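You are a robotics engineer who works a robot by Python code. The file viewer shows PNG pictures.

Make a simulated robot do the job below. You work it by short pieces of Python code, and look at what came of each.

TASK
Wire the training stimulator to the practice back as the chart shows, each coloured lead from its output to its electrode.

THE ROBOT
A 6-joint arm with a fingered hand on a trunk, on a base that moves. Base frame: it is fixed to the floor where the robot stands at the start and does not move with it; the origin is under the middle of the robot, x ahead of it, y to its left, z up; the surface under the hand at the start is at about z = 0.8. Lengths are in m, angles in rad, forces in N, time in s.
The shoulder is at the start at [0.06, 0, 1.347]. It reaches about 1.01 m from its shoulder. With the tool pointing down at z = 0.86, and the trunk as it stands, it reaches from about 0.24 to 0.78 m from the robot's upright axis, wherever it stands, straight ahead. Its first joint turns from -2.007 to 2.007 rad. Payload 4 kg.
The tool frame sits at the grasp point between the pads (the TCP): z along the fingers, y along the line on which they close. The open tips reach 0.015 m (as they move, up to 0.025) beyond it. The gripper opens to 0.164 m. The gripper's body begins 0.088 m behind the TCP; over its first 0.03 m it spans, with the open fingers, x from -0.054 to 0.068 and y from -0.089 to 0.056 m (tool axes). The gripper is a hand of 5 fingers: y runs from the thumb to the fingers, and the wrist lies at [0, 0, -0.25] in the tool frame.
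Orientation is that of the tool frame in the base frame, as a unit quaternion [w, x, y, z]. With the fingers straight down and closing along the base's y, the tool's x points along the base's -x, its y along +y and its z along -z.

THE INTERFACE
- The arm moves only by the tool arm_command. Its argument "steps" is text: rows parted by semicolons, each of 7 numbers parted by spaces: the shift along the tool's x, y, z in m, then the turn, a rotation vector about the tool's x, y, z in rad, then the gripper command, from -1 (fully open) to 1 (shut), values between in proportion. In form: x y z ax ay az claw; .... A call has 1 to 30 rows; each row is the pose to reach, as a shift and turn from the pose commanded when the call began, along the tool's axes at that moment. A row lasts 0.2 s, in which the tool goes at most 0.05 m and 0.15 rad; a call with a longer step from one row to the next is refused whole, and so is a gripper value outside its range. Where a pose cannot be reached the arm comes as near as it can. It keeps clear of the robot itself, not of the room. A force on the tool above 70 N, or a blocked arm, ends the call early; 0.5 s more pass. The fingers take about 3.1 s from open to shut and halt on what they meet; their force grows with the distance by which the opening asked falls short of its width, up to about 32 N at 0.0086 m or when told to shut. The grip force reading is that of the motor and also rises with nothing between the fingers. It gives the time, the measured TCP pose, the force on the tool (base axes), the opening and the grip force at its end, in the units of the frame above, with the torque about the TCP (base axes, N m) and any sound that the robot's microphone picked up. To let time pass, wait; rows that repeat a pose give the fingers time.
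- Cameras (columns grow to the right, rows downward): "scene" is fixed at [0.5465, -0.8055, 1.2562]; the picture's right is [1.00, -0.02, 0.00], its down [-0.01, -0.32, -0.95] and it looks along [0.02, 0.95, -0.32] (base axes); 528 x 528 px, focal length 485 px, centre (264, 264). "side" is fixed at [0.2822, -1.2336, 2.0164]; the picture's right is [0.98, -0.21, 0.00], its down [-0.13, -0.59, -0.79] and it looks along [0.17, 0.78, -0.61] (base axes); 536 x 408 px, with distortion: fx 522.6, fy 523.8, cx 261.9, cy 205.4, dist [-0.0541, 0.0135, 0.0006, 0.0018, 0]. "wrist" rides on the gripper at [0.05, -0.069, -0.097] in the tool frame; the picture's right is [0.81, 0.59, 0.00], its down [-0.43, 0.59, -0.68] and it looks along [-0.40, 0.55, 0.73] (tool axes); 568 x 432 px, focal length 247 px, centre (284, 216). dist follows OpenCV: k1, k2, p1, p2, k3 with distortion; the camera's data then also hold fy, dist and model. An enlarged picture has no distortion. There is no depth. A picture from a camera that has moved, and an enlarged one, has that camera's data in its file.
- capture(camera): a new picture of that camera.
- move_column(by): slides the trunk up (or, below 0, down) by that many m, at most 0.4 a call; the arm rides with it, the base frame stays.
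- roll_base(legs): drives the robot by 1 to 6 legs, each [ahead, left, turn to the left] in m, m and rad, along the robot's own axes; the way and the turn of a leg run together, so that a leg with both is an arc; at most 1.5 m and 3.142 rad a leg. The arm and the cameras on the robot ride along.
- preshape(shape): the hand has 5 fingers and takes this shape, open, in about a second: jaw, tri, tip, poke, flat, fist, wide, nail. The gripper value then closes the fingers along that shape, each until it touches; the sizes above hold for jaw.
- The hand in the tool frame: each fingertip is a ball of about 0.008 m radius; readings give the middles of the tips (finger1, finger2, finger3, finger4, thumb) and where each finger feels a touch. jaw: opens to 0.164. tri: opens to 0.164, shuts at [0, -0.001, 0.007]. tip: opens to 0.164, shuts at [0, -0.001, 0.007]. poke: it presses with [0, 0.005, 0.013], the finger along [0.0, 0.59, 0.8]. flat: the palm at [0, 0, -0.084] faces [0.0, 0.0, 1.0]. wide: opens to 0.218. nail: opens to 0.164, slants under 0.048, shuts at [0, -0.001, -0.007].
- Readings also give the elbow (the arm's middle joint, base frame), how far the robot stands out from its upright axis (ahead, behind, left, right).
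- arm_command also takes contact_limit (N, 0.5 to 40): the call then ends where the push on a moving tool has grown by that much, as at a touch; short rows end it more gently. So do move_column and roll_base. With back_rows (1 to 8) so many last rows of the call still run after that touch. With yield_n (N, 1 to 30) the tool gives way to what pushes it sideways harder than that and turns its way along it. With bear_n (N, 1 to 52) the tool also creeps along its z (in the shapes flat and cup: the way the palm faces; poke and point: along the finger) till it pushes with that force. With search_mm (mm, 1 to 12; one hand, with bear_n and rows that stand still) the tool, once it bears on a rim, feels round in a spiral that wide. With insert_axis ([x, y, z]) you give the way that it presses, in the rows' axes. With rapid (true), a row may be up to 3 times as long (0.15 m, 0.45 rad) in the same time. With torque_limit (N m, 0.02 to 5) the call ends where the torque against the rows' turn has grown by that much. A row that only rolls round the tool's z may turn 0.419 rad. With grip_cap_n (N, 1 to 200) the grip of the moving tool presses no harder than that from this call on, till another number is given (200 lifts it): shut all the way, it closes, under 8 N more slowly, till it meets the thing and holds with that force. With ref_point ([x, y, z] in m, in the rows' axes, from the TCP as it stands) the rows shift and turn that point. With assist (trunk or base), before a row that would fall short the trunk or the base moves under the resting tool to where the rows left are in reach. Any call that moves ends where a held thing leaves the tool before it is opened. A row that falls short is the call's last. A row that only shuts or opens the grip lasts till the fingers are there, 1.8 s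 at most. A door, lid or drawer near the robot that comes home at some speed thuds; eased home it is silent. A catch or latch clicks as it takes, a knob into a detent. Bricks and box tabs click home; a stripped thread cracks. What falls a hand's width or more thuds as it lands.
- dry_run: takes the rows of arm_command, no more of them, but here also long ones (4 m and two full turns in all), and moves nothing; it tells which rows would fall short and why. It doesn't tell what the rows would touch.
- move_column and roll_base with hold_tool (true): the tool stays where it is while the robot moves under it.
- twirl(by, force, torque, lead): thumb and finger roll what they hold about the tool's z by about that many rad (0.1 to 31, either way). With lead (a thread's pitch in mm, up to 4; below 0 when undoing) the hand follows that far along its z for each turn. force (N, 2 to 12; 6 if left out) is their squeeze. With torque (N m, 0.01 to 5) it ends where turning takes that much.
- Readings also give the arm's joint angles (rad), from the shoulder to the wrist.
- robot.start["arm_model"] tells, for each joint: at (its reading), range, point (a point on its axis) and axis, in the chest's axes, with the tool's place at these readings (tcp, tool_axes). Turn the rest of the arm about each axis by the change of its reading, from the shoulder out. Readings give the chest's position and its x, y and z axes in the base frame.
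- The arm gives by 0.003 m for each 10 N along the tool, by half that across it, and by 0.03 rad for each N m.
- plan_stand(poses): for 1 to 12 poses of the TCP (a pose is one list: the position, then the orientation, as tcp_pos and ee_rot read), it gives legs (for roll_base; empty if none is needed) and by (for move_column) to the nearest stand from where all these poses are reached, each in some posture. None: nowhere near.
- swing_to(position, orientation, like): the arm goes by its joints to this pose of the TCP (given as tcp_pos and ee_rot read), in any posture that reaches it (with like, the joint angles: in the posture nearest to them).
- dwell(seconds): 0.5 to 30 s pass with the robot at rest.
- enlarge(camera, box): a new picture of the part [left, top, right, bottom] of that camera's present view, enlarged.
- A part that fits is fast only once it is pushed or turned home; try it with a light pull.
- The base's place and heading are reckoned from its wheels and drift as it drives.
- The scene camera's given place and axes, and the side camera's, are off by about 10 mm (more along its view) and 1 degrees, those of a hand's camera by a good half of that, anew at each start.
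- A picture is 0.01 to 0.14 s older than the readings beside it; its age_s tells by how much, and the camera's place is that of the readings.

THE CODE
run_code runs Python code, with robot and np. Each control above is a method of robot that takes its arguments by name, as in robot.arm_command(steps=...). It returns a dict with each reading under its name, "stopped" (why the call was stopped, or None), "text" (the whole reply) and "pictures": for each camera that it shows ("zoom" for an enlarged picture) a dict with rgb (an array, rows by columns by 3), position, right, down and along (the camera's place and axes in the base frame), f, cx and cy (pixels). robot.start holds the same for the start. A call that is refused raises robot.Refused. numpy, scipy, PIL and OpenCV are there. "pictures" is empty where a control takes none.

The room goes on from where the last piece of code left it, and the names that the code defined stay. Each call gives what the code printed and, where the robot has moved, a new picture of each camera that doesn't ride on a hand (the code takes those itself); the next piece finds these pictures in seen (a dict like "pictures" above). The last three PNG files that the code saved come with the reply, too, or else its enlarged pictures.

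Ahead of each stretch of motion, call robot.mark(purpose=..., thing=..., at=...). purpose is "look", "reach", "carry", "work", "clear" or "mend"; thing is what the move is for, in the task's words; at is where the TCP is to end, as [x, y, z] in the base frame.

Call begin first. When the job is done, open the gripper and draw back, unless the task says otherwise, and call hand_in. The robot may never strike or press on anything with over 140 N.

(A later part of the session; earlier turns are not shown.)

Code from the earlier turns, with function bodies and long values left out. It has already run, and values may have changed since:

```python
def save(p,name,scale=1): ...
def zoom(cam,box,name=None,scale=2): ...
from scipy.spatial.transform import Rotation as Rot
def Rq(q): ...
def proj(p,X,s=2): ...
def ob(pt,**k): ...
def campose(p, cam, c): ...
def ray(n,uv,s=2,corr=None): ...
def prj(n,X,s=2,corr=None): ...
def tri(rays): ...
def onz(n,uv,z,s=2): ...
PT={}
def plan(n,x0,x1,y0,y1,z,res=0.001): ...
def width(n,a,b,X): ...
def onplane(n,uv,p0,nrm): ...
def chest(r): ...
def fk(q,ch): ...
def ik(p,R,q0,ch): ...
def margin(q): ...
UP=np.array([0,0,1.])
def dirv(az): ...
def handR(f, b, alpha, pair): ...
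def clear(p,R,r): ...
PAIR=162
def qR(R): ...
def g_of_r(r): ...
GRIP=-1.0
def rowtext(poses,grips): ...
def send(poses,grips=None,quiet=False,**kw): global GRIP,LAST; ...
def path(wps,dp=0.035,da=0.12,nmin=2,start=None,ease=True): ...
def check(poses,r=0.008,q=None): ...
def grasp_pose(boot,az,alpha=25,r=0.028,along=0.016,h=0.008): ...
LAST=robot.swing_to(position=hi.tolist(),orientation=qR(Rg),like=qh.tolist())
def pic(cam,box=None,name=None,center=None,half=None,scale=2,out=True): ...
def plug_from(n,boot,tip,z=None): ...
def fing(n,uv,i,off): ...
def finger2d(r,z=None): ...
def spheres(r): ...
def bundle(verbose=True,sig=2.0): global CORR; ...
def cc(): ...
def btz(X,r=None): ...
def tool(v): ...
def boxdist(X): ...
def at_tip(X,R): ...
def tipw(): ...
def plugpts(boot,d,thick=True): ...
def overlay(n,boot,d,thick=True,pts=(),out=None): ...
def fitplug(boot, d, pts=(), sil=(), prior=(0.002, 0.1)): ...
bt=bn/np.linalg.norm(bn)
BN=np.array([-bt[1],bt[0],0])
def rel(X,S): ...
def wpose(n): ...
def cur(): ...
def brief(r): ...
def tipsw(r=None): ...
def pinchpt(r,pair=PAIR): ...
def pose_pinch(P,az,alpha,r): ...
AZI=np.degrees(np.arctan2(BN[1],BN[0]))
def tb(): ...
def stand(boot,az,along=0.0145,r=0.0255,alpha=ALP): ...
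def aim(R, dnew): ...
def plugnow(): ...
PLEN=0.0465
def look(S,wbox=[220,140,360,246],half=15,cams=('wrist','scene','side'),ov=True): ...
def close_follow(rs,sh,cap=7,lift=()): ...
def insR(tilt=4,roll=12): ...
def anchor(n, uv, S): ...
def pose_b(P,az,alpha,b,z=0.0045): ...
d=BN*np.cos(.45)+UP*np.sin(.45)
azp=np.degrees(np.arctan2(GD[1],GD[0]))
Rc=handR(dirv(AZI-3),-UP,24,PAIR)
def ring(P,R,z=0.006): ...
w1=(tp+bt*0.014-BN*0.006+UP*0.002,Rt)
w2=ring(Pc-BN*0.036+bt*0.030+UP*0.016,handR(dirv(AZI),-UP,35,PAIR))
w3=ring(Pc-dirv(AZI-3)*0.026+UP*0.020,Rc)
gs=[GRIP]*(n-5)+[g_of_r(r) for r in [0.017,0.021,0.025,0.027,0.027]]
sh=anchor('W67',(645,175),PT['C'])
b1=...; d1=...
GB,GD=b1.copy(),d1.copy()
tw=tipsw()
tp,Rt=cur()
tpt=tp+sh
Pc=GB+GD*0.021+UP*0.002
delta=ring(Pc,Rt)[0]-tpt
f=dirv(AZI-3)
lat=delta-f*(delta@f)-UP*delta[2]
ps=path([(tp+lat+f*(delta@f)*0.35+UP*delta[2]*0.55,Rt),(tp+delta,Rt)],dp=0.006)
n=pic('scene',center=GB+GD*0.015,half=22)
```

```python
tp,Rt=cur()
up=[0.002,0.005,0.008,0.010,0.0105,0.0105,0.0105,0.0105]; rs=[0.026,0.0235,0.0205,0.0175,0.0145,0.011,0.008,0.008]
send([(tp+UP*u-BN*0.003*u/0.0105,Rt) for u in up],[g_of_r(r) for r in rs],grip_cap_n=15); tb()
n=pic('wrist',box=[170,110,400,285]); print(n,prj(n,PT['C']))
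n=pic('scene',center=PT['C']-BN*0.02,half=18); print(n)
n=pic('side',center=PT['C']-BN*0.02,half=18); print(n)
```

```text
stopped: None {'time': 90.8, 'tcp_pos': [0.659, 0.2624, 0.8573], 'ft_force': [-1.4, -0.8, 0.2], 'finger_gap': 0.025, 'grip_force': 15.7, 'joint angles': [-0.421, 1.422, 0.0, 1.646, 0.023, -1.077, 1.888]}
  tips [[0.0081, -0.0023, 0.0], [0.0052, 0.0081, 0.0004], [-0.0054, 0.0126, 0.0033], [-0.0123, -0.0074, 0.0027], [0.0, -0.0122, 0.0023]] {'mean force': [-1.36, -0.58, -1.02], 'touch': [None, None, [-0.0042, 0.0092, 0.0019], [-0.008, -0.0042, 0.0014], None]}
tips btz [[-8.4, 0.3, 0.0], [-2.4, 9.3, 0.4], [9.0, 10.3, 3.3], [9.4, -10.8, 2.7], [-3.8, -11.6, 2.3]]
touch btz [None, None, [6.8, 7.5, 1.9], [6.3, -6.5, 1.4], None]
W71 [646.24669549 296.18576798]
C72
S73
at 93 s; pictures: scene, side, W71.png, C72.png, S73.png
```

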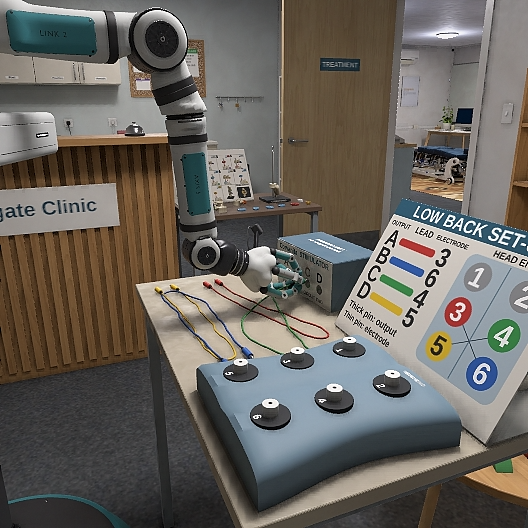

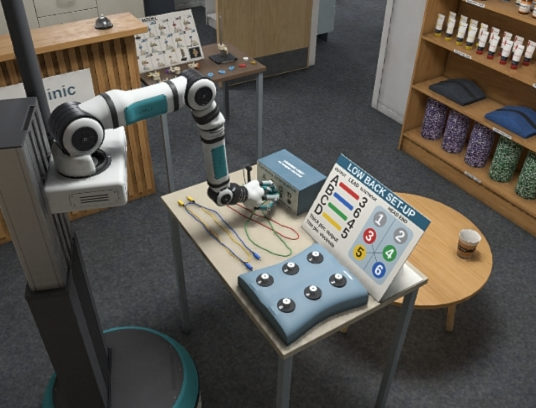

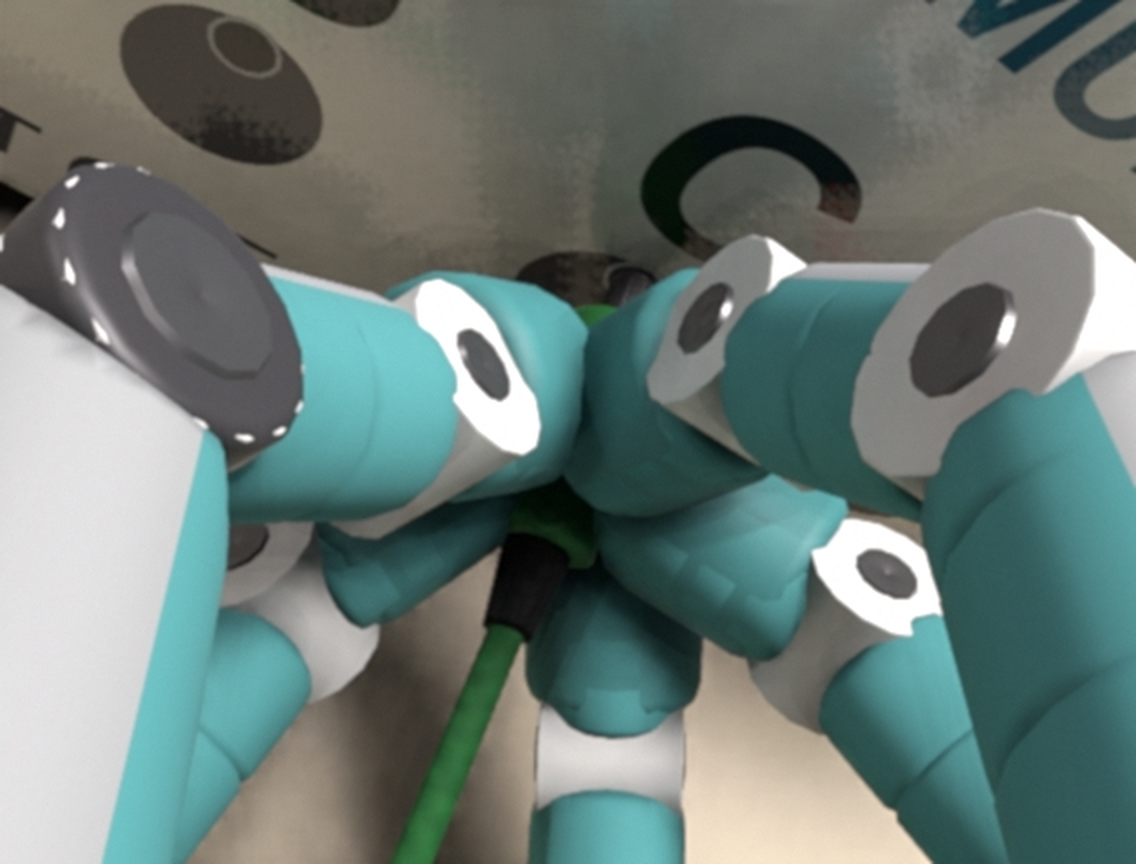

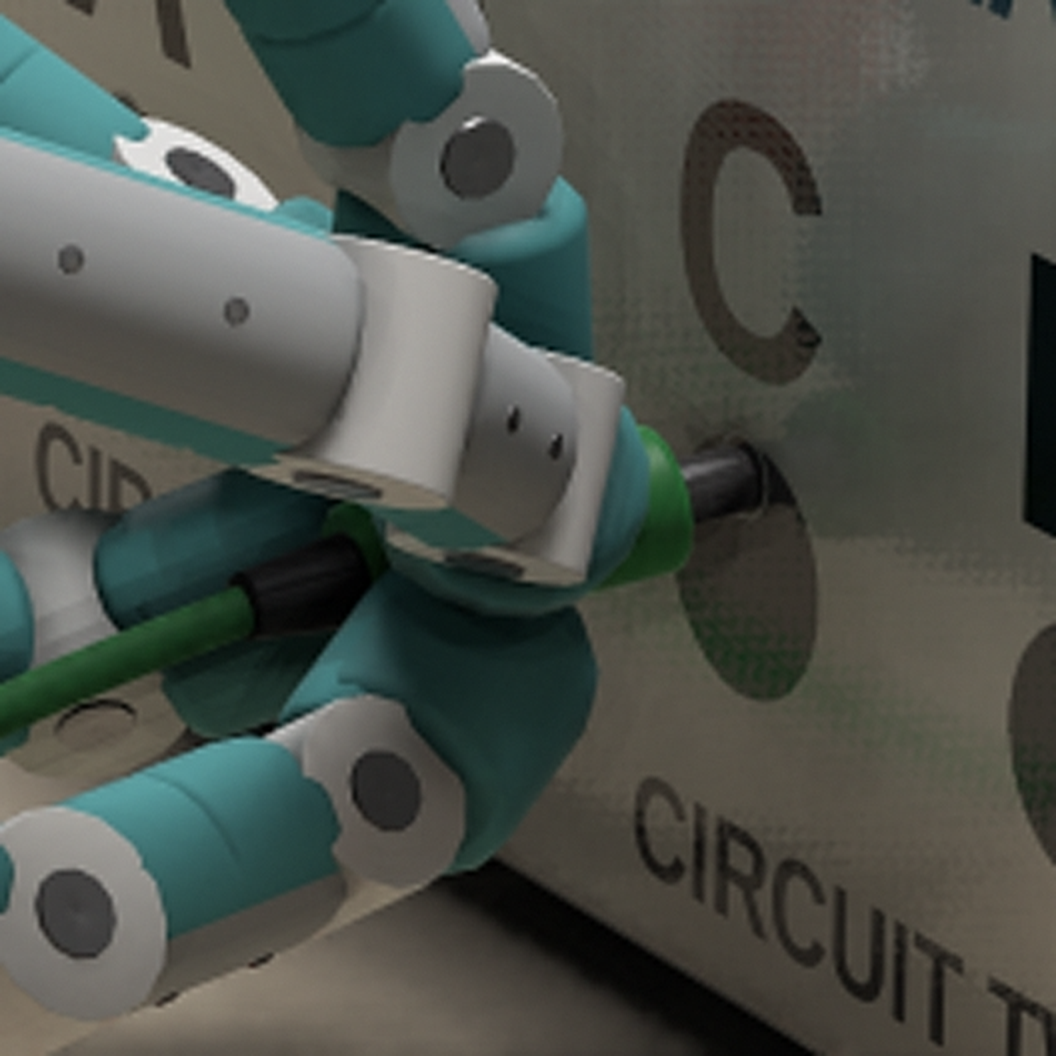

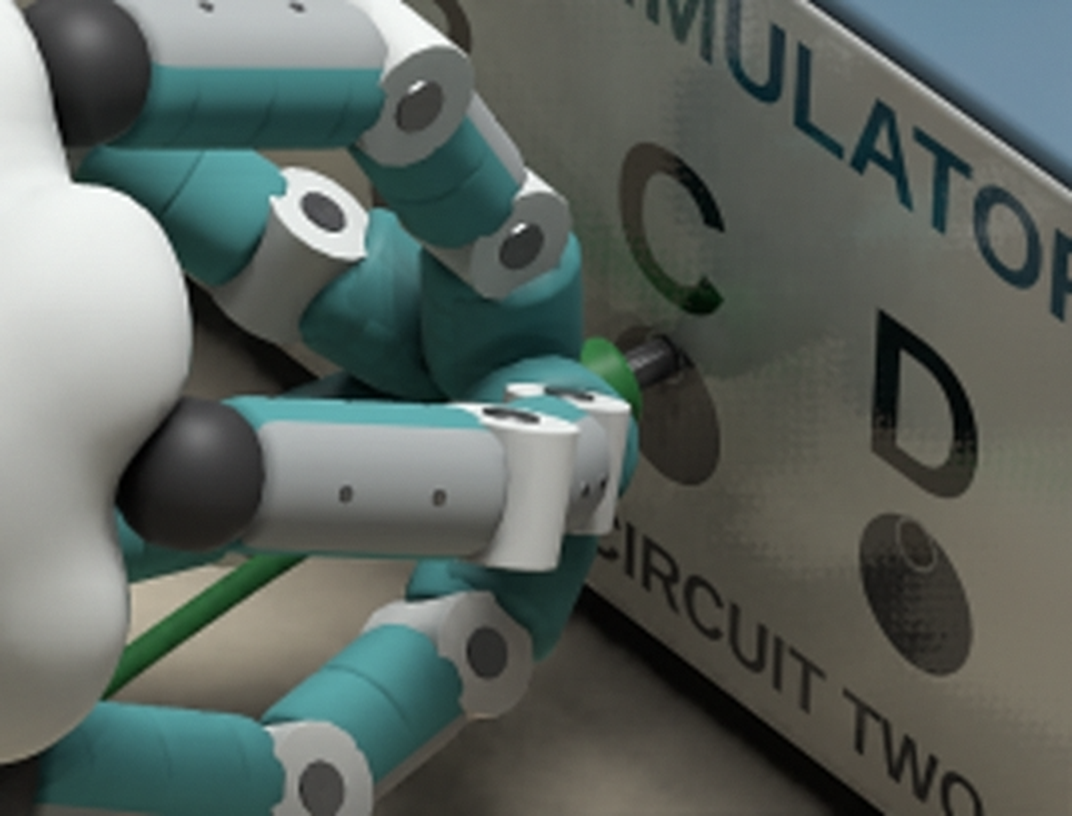

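```python
sh=anchor('W71',(244,46),PT['B'])
b1,d1=fitplug(PT['C']-BN*0.045,BN,pts=[('W71',(507,628),0.0003),('C72',(243,606),0.0003),('C72',(745,477),0.0447),('S73',(672,356),0.0447)],sil=[('C72',(690,560),.006),('C72',(605,587),.006),('C72',(645,427),.006),('C72',(700,456),.0025),('C72',(705,520),.0025),('S73',(595,338),.006)],prior=(0.005,0.2))
print('tip',(rel(b1+d1*PLEN,PT['C'])*1e3).round(1),'boot',(rel(b1,PT['C'])*1e3).round(1),rel(d1,0).round(3))
overlay('C72',b1,d1)
```

```text
anchor [ 0.5 -2.4 -0.4]
res [ 0.6  1.3  0.1  1.9  0.   0.5 -0.8  0.3  0.6 -2.2 -0.5 -1.4 -1.9 -0.1
 -1.4 -1.   1.6  2.4 -0.1  0.3 -0.5  0.5 -0.5]
tip [1.1 1.1 0.6] boot [-44.9  -3.1  -4.4] [0.99  0.091 0.108]
at 93 s; pictures: C72_o.png
```

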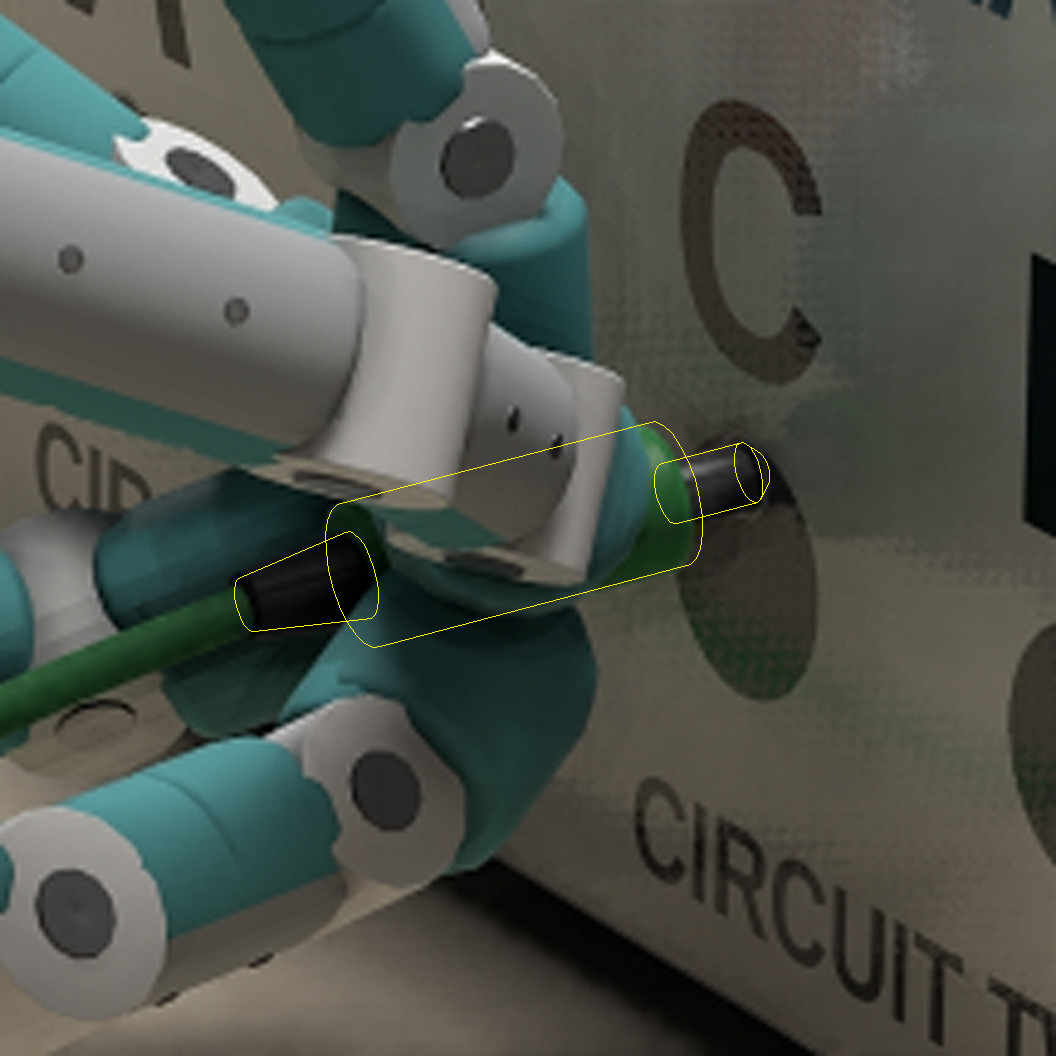

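```python
tp,Rt=cur(); tpt=tp+sh
ax=np.cross(d1,BN); Q=Rot.from_rotvec(ax*0.9)
piv=PT['C']-sh
def swing(u,push): 
    M=Rot.from_rotvec(ax*0.9*u).as_matrix(); return (piv+M@(tp-piv)+BN*push,M@Rt)
robot.mark(purpose='work',thing='green lead, thick plug into output C',at=(tp+BN*0.008).round(3).tolist())
ps=[swing(.4,0.0002),swing(.8,0.0005),swing(1,0.001)]+[swing(1,s) for s in [0.003,0.005,0.007,0.009,0.011]]
send(ps,contact_limit=10); tb(); print('moved',(rel(cur()[0],ps[2][0]-BN*0.001)*1e3).round(1))
n=pic('wrist',box=[170,110,400,285]); print(n,prj(n,PT['C']))
n=pic('scene',center=PT['C']-BN*0.02,half=18); print(n)
n=pic('side',center=PT['C']-BN*0.02,half=18); print(n)
```

```text
stopped: None {'time': 97.4, 'tcp_pos': [0.6635, 0.2642, 0.8608], 'ft_force': [-8.1, -3.9, 0.0], 'finger_gap': 0.025, 'grip_force': 14.8, 'joint angles': [-0.379, 1.36, 0.0, 1.655, -0.105, -0.92, 1.897]}
  tips [[0.008, -0.0034, -0.0007], [0.0058, 0.0073, -0.0003], [-0.0054, 0.0126, 0.0033], [-0.0123, -0.0074, 0.0027], [0.0, -0.0122, 0.0023]] {'touch': [None, None, [-0.0034, 0.0089, 0.0017], [-0.0088, -0.0054, 0.0011], None]}
tips btz [[-8.7, -0.8, -0.7], [-3.3, 8.7, -0.3], [9.0, 10.3, 3.3], [9.4, -10.8, 2.7], [-3.8, -11.6, 2.3]]
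touch btz [None, None, [6.0, 7.4, 1.7], [6.7, -7.9, 1.1], None]
moved [ 5.6  1.8 -0.6]
W74 [622.55387364 324.0732572 ]
C75
S76
at 97 s; pictures: scene, side, W74.png, C75.png, S76.png
```

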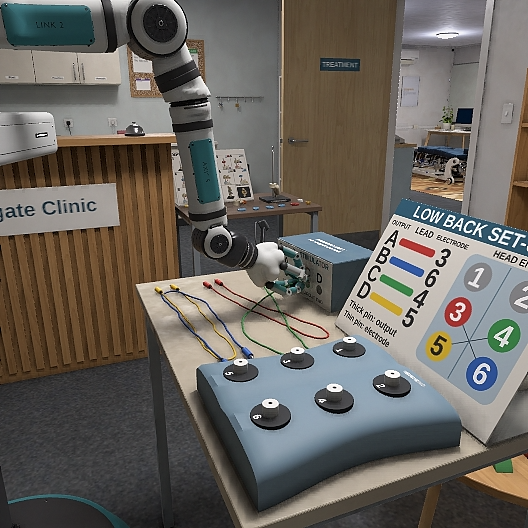

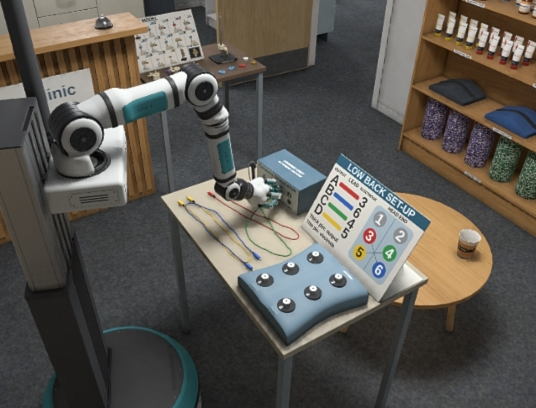

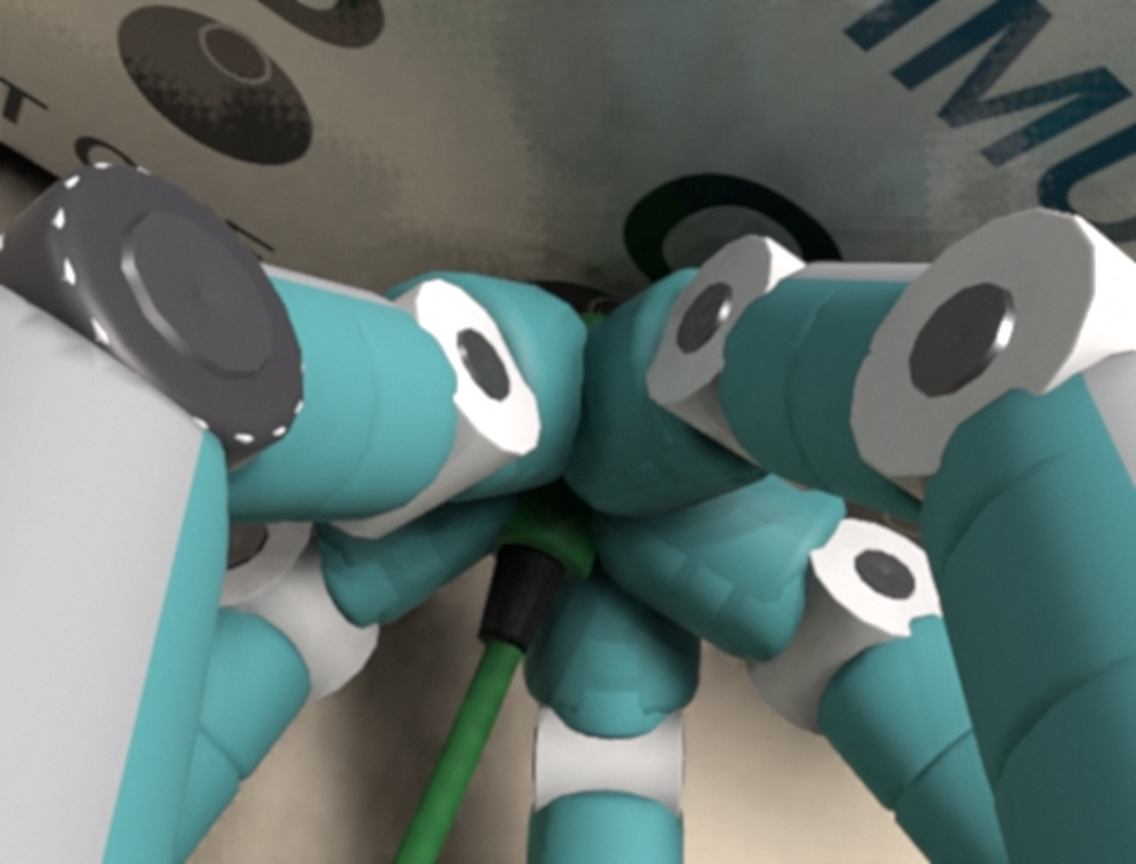

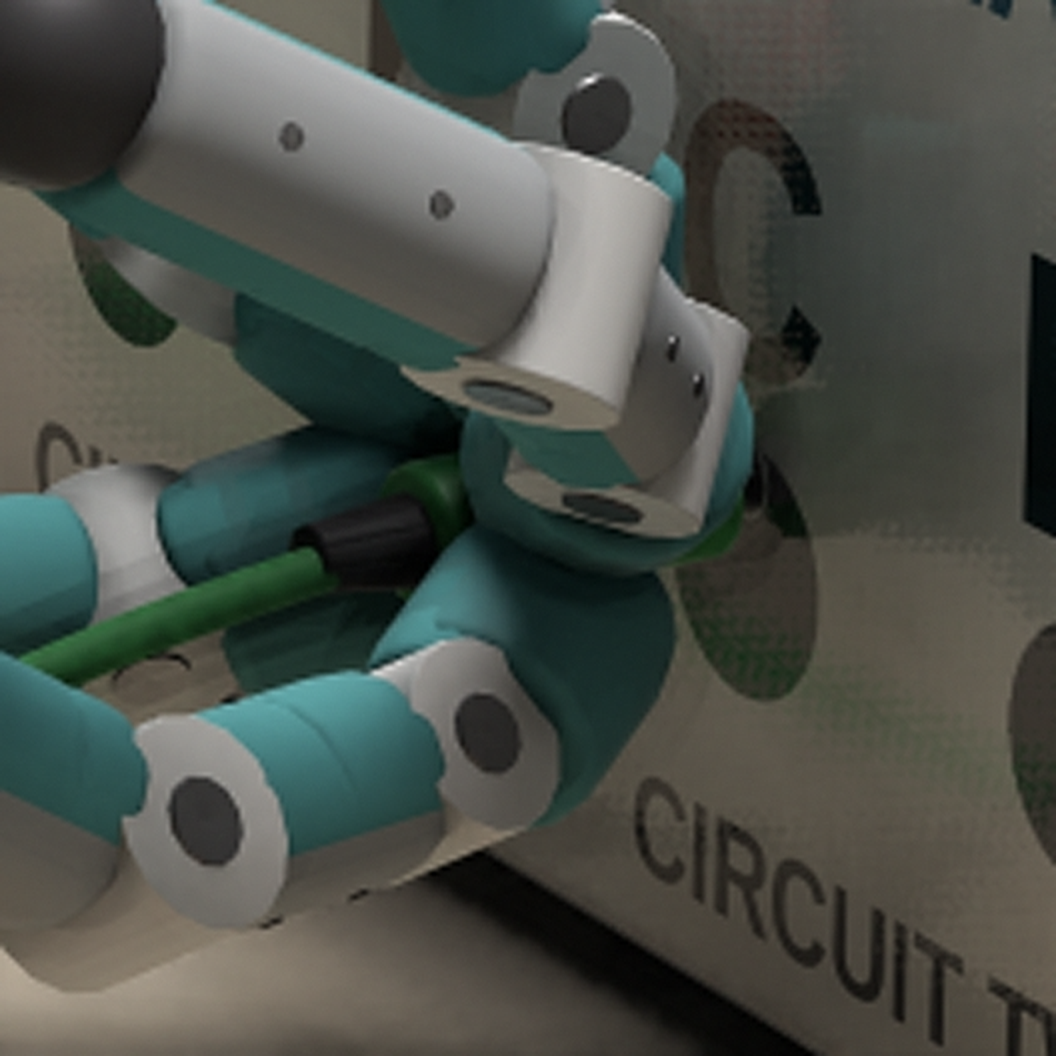

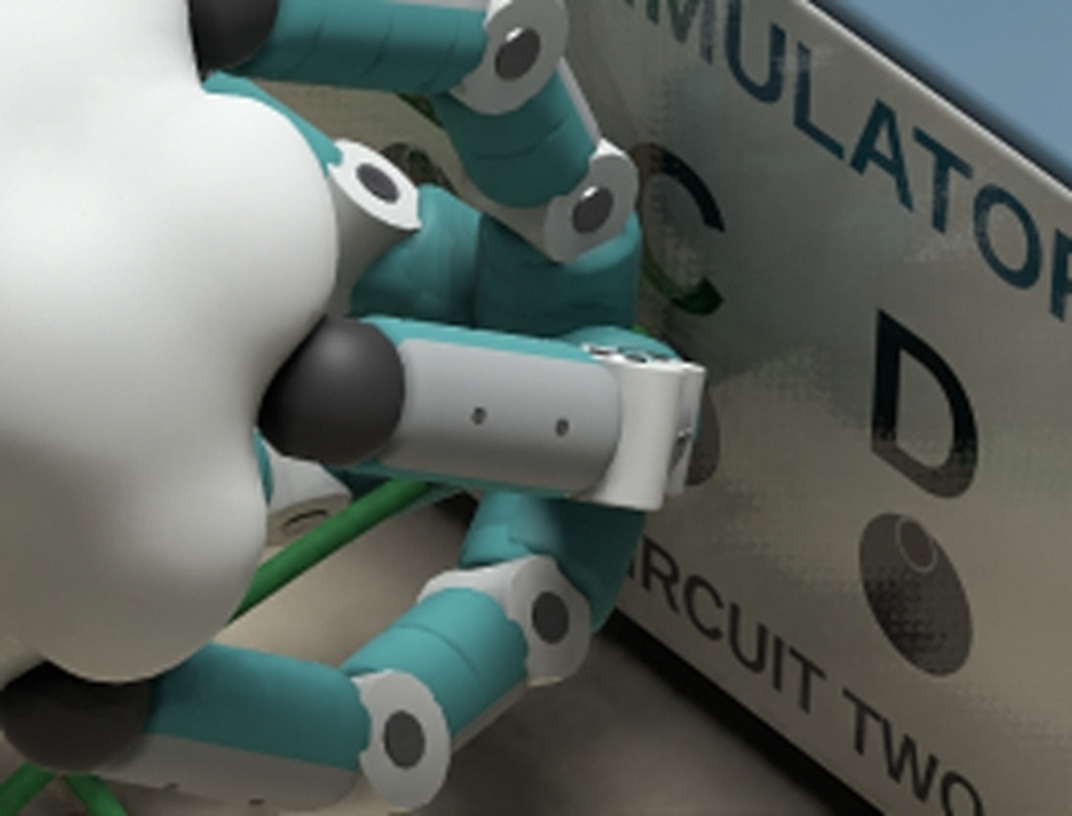

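```python
tp,Rt=cur()
def plugdepth(n,uv,s,S):
    X=onplane(n,uv,S,bt if abs(ray(n,uv)[1]@bt)>0.5 else UP); return (rel(X,S)*1e3).round(1)
print(plugdepth('C75',(306,555),0,PT['C']))
send([(tp+BN*s,Rt) for s in [0.001,0.002,0.003,0.004,0.005,0.006]],1.0,contact_limit=9,grip_cap_n=24); tb(); print('moved',(rel(cur()[0],tp)*1e3).round(1)); print(LAST['text'][-300:])
n=pic('wrist',box=[170,110,400,285]); print(n,prj(n,PT['C']))
n=pic('scene',center=PT['C']-BN*0.02,half=18); print(n,prj(n,PT['C']-BN*0.038))
```

```text
[-41.3   0.    0.2]
stopped: None {'time': 98.9, 'tcp_pos': [0.6703, 0.2642, 0.8592], 'ft_force': [-10.2, -5.6, 0.7], 'finger_gap': 0.0256, 'grip_force': 24.0, 'joint angles': [-0.379, 1.365, 0.0, 1.637, -0.103, -0.908, 1.897]}
  tips [[0.0071, -0.0036, -0.0013], [0.004, 0.0062, 0.0005], [-0.0056, 0.0129, 0.0025], [-0.0116, -0.0077, 0.002], [-0.0003, -0.011, 0.0007]] {'touch': [None, None, [-0.0038, 0.0103, 0.0026], [-0.0083, -0.005, 0.0022], None], 'heard': 'snap'}
tips btz [[-7.9, -1.2, -1.3], [-1.9, 7.1, 0.5], [9.3, 10.5, 2.5], [8.7, -10.9, 2.0], [-3.1, -10.6, 0.7]]
touch btz [None, None, [6.8, 8.6, 2.6], [6.3, -7.3, 2.2], None]
moved [ 6.2 -0.4  0.6]
bout the tool's z of: [1.047, -4.887]
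trunk travel left (down, up): [-0.875, 0.115]
robot x, y, heading: [0.0006, 0.0031, 0.001]
stands out: [0.691, 0.308, 0.311, 0.308]
chest position: [0.0007, 0.0018, 1.3466]
chest axes: [[1.0, 0.0, -0.0007], [0.0, 1.0, -0.0011], [0.0007, 0.0011, 1.0]]
heard: snap
W77 [605.08587499 370.6542309 ]
C78 [341.60690901 550.96938833]
at 99 s; pictures: scene, side, W77.png, C78.png
```

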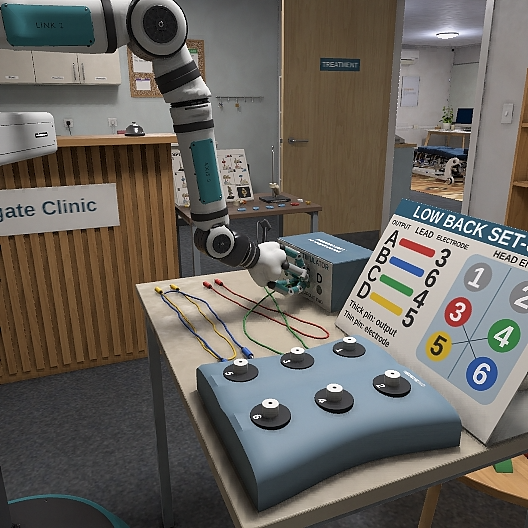

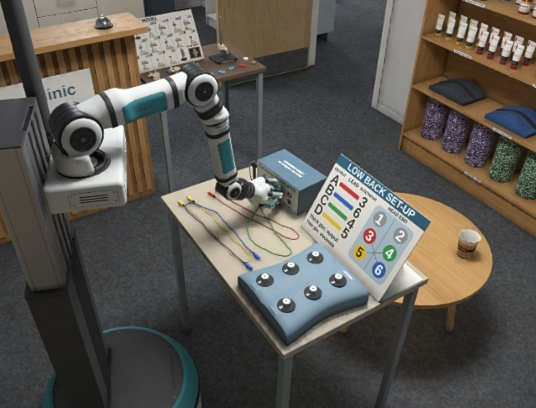

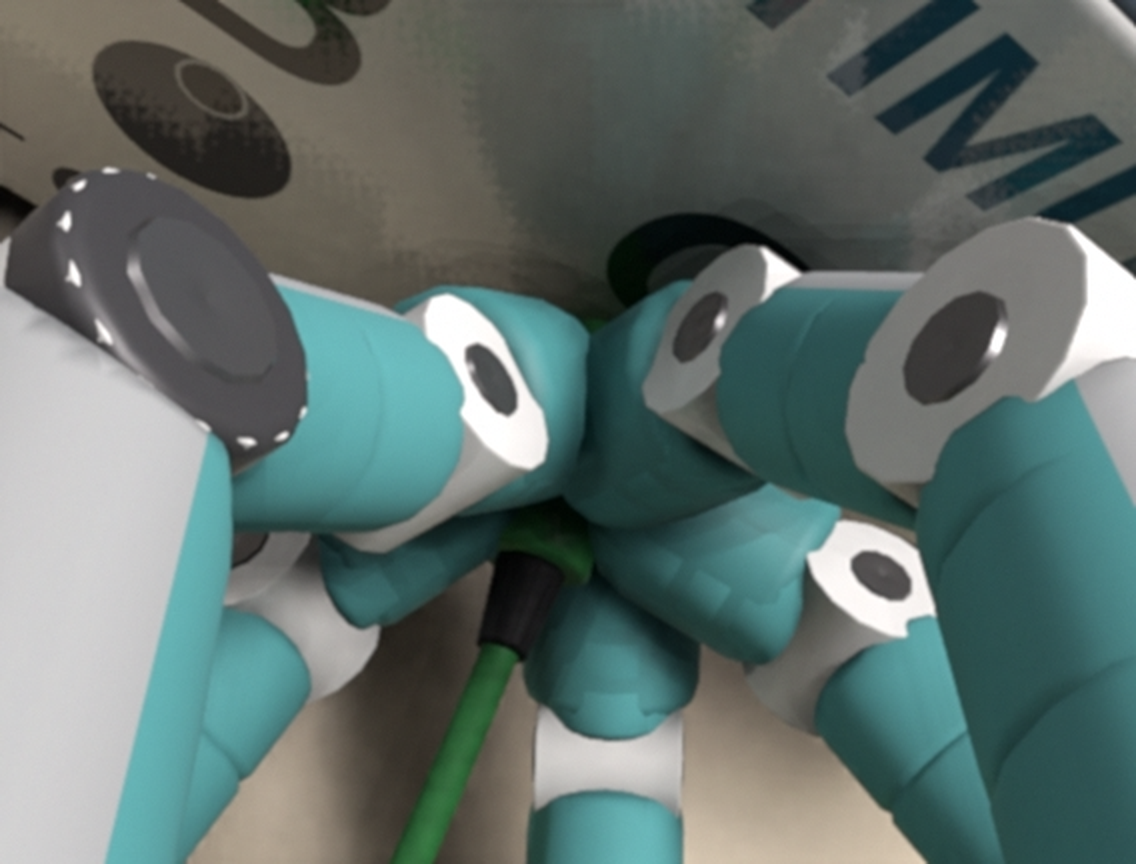

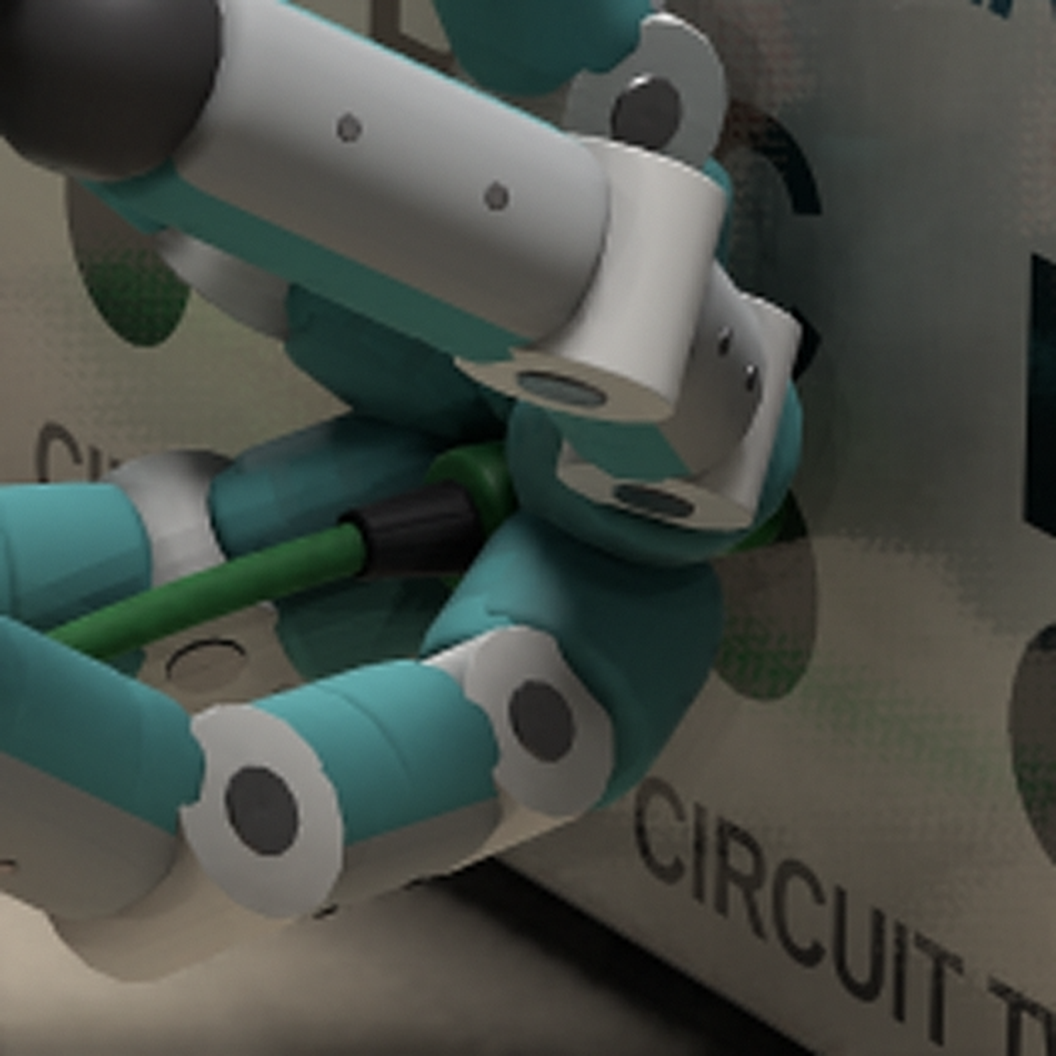

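```python
tp,Rt=cur()
send([(tp-BN*s,Rt) for s in [0.002,0.0038,0.0045,0.0045,0.0045]]); print('pull',np.array(LAST['mean force'])@BN)
n=pic('scene',center=PT['C']-BN*0.02,half=18); print(n,prj(n,PT['C']-BN*0.038))
```

```text
stopped: None {'time': 100.0, 'tcp_pos': [0.6698, 0.2641, 0.8593], 'ft_force': [-3.8, -2.1, -0.2], 'finger_gap': 0.0255, 'grip_force': 24.6, 'joint angles': [-0.379, 1.365, 0.0, 1.642, -0.103, -0.918, 1.897]}
  tips [[0.0071, -0.0036, -0.0013], [0.0056, 0.0068, -0.0006], [-0.0056, 0.0129, 0.0025], [-0.0116, -0.0077, 0.002], [-0.0003, -0.011, 0.0007]] {'mean force': [-3.69, -1.97, -0.13], 'touch': [None, None, [-0.0046, 0.0089, 0.0022], [-0.0084, -0.005, 0.0021], None]}
pull -4.179294768198788
C79 [341.60690901 550.96938833]
at 100 s; pictures: scene, side, C79.png
```

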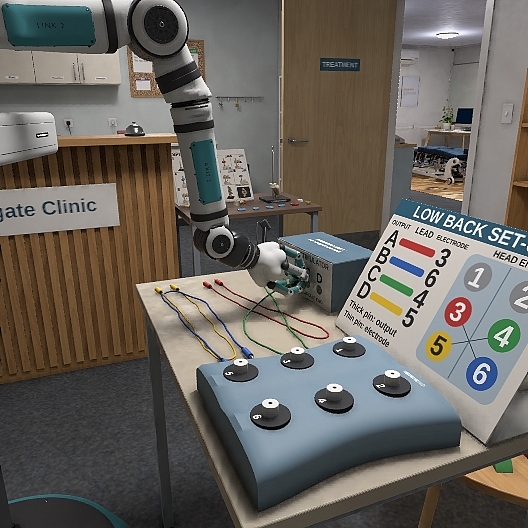

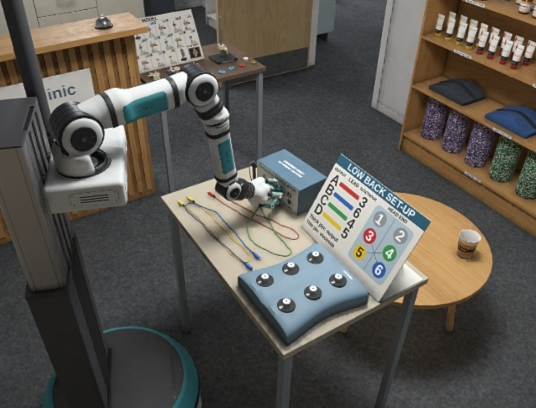

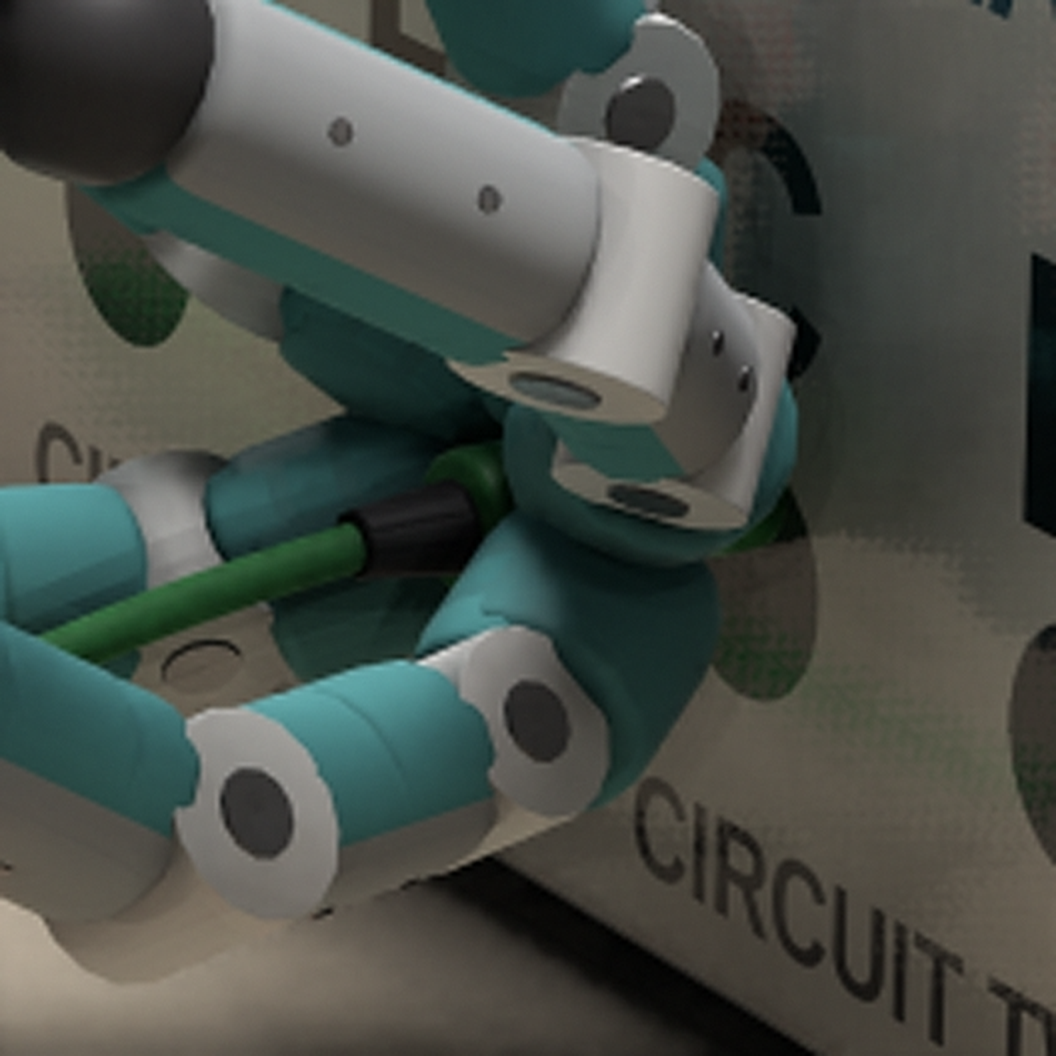

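```python
tp,Rt=cur()
send([(tp-BN*s,Rt) for s in [0.0025,0.0042,0.0042,0.0042]]); print('pull',np.array(LAST['mean force'])@BN)
n=pic('scene',center=PT['C']-BN*0.02,half=18); print(n,prj(n,PT['C']-BN*0.038))
n=pic('scene',center=PT['Gn'],half=35); print(n,prj(n,PT['Gn']),prj(n,PT['Gnt']))
```

```text
stopped: None {'time': 101.1, 'tcp_pos': [0.6681, 0.2649, 0.861], 'ft_force': [2.6, 1.8, 0.0], 'finger_gap': 0.025, 'grip_force': 23.7, 'joint angles': [-0.379, 1.363, 0.0, 1.649, -0.103, -0.929, 1.897]}
  tips [[0.0071, -0.0036, -0.0013], [0.0056, 0.0068, -0.0006], [-0.0053, 0.0129, 0.0036], [-0.0116, -0.0077, 0.002], [-0.0003, -0.011, 0.0007]] {'mean force': [2.46, 0.91, -0.25], 'touch': [None, None, [-0.0026, 0.0095, 0.0018], [-0.0084, -0.0048, 0.0021], None]}
pull 2.611262056332017
C80 [341.60690901 550.96938833]
C81 [524.58536714 532.04965659] [413.58515745 442.52411619]
at 101 s; pictures: scene, side, C80.png, C81.png
```

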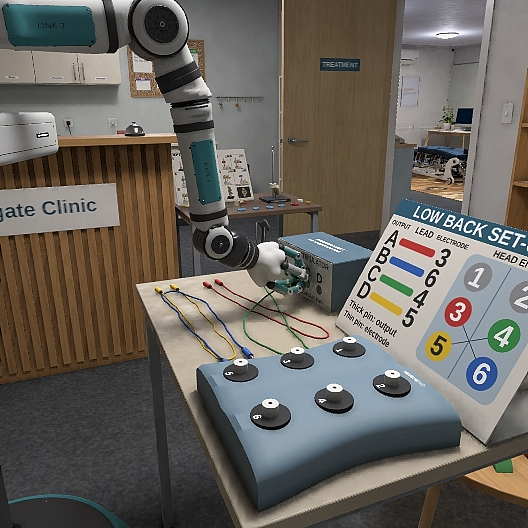

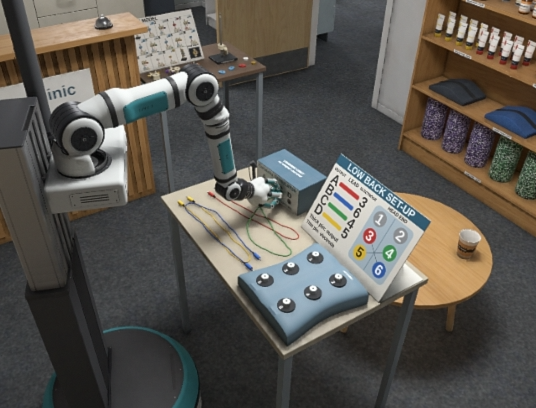

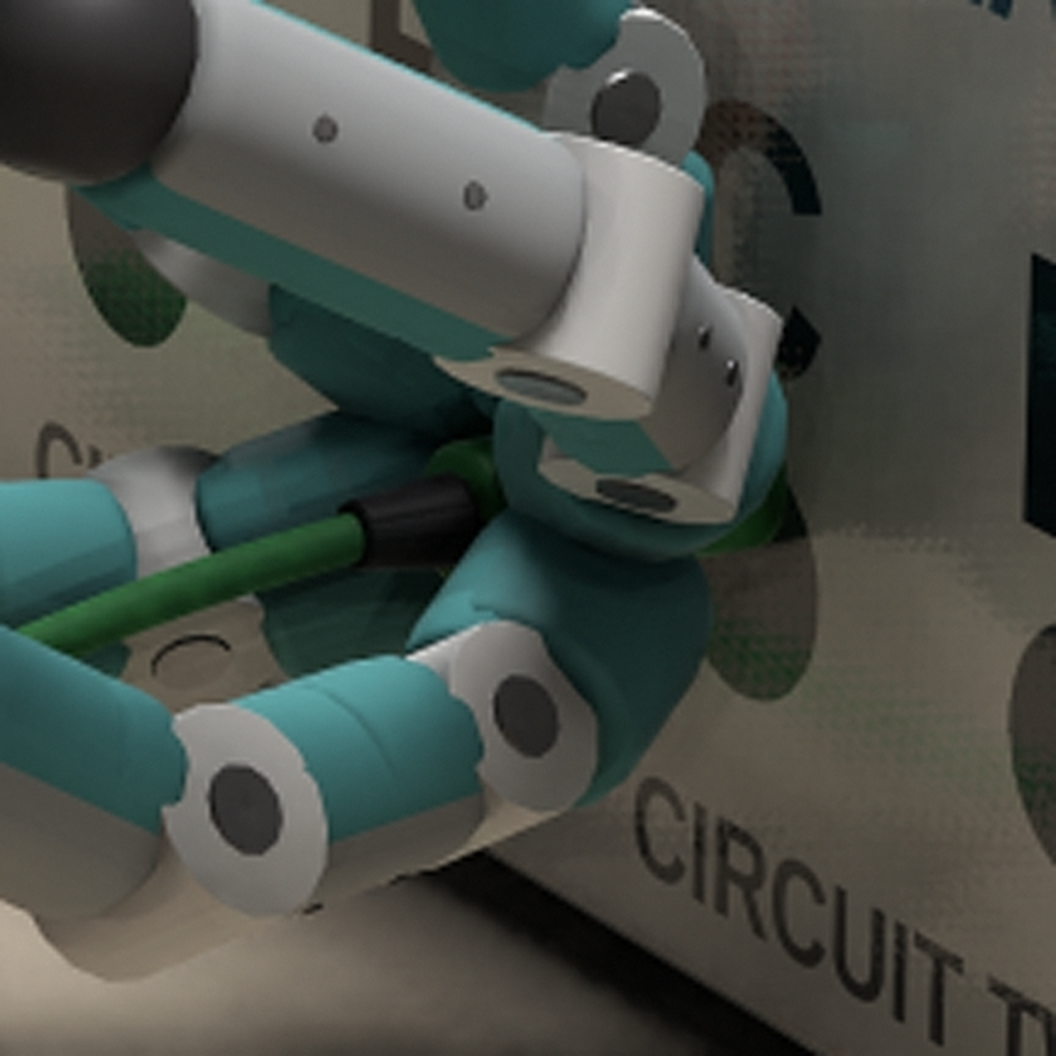

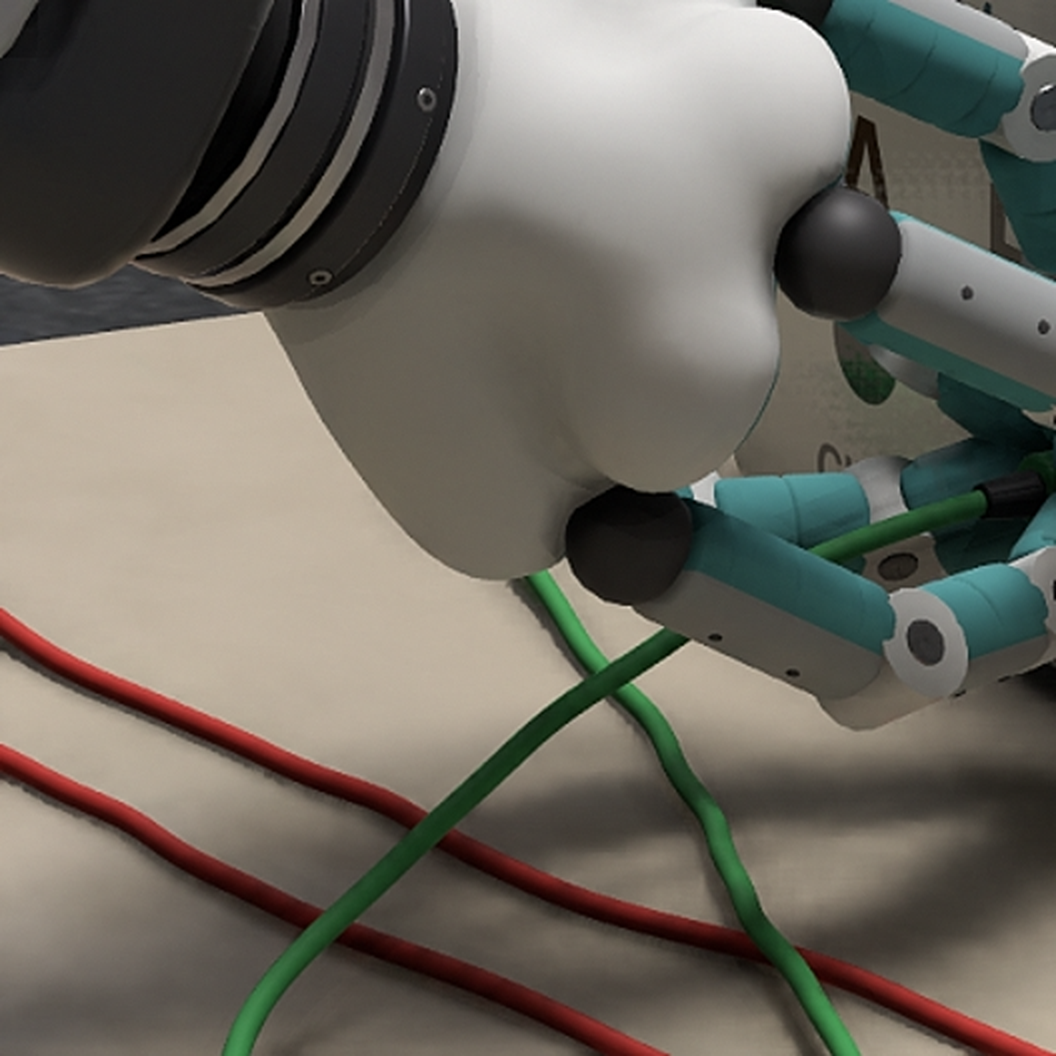

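```python
a=pic('scene'); b=pic('side'); c=pic('wrist'); print(a,b,c)
```

```text
C82 S83 W84
at 101 s; pictures: C82.png, S83.png, W84.png
```

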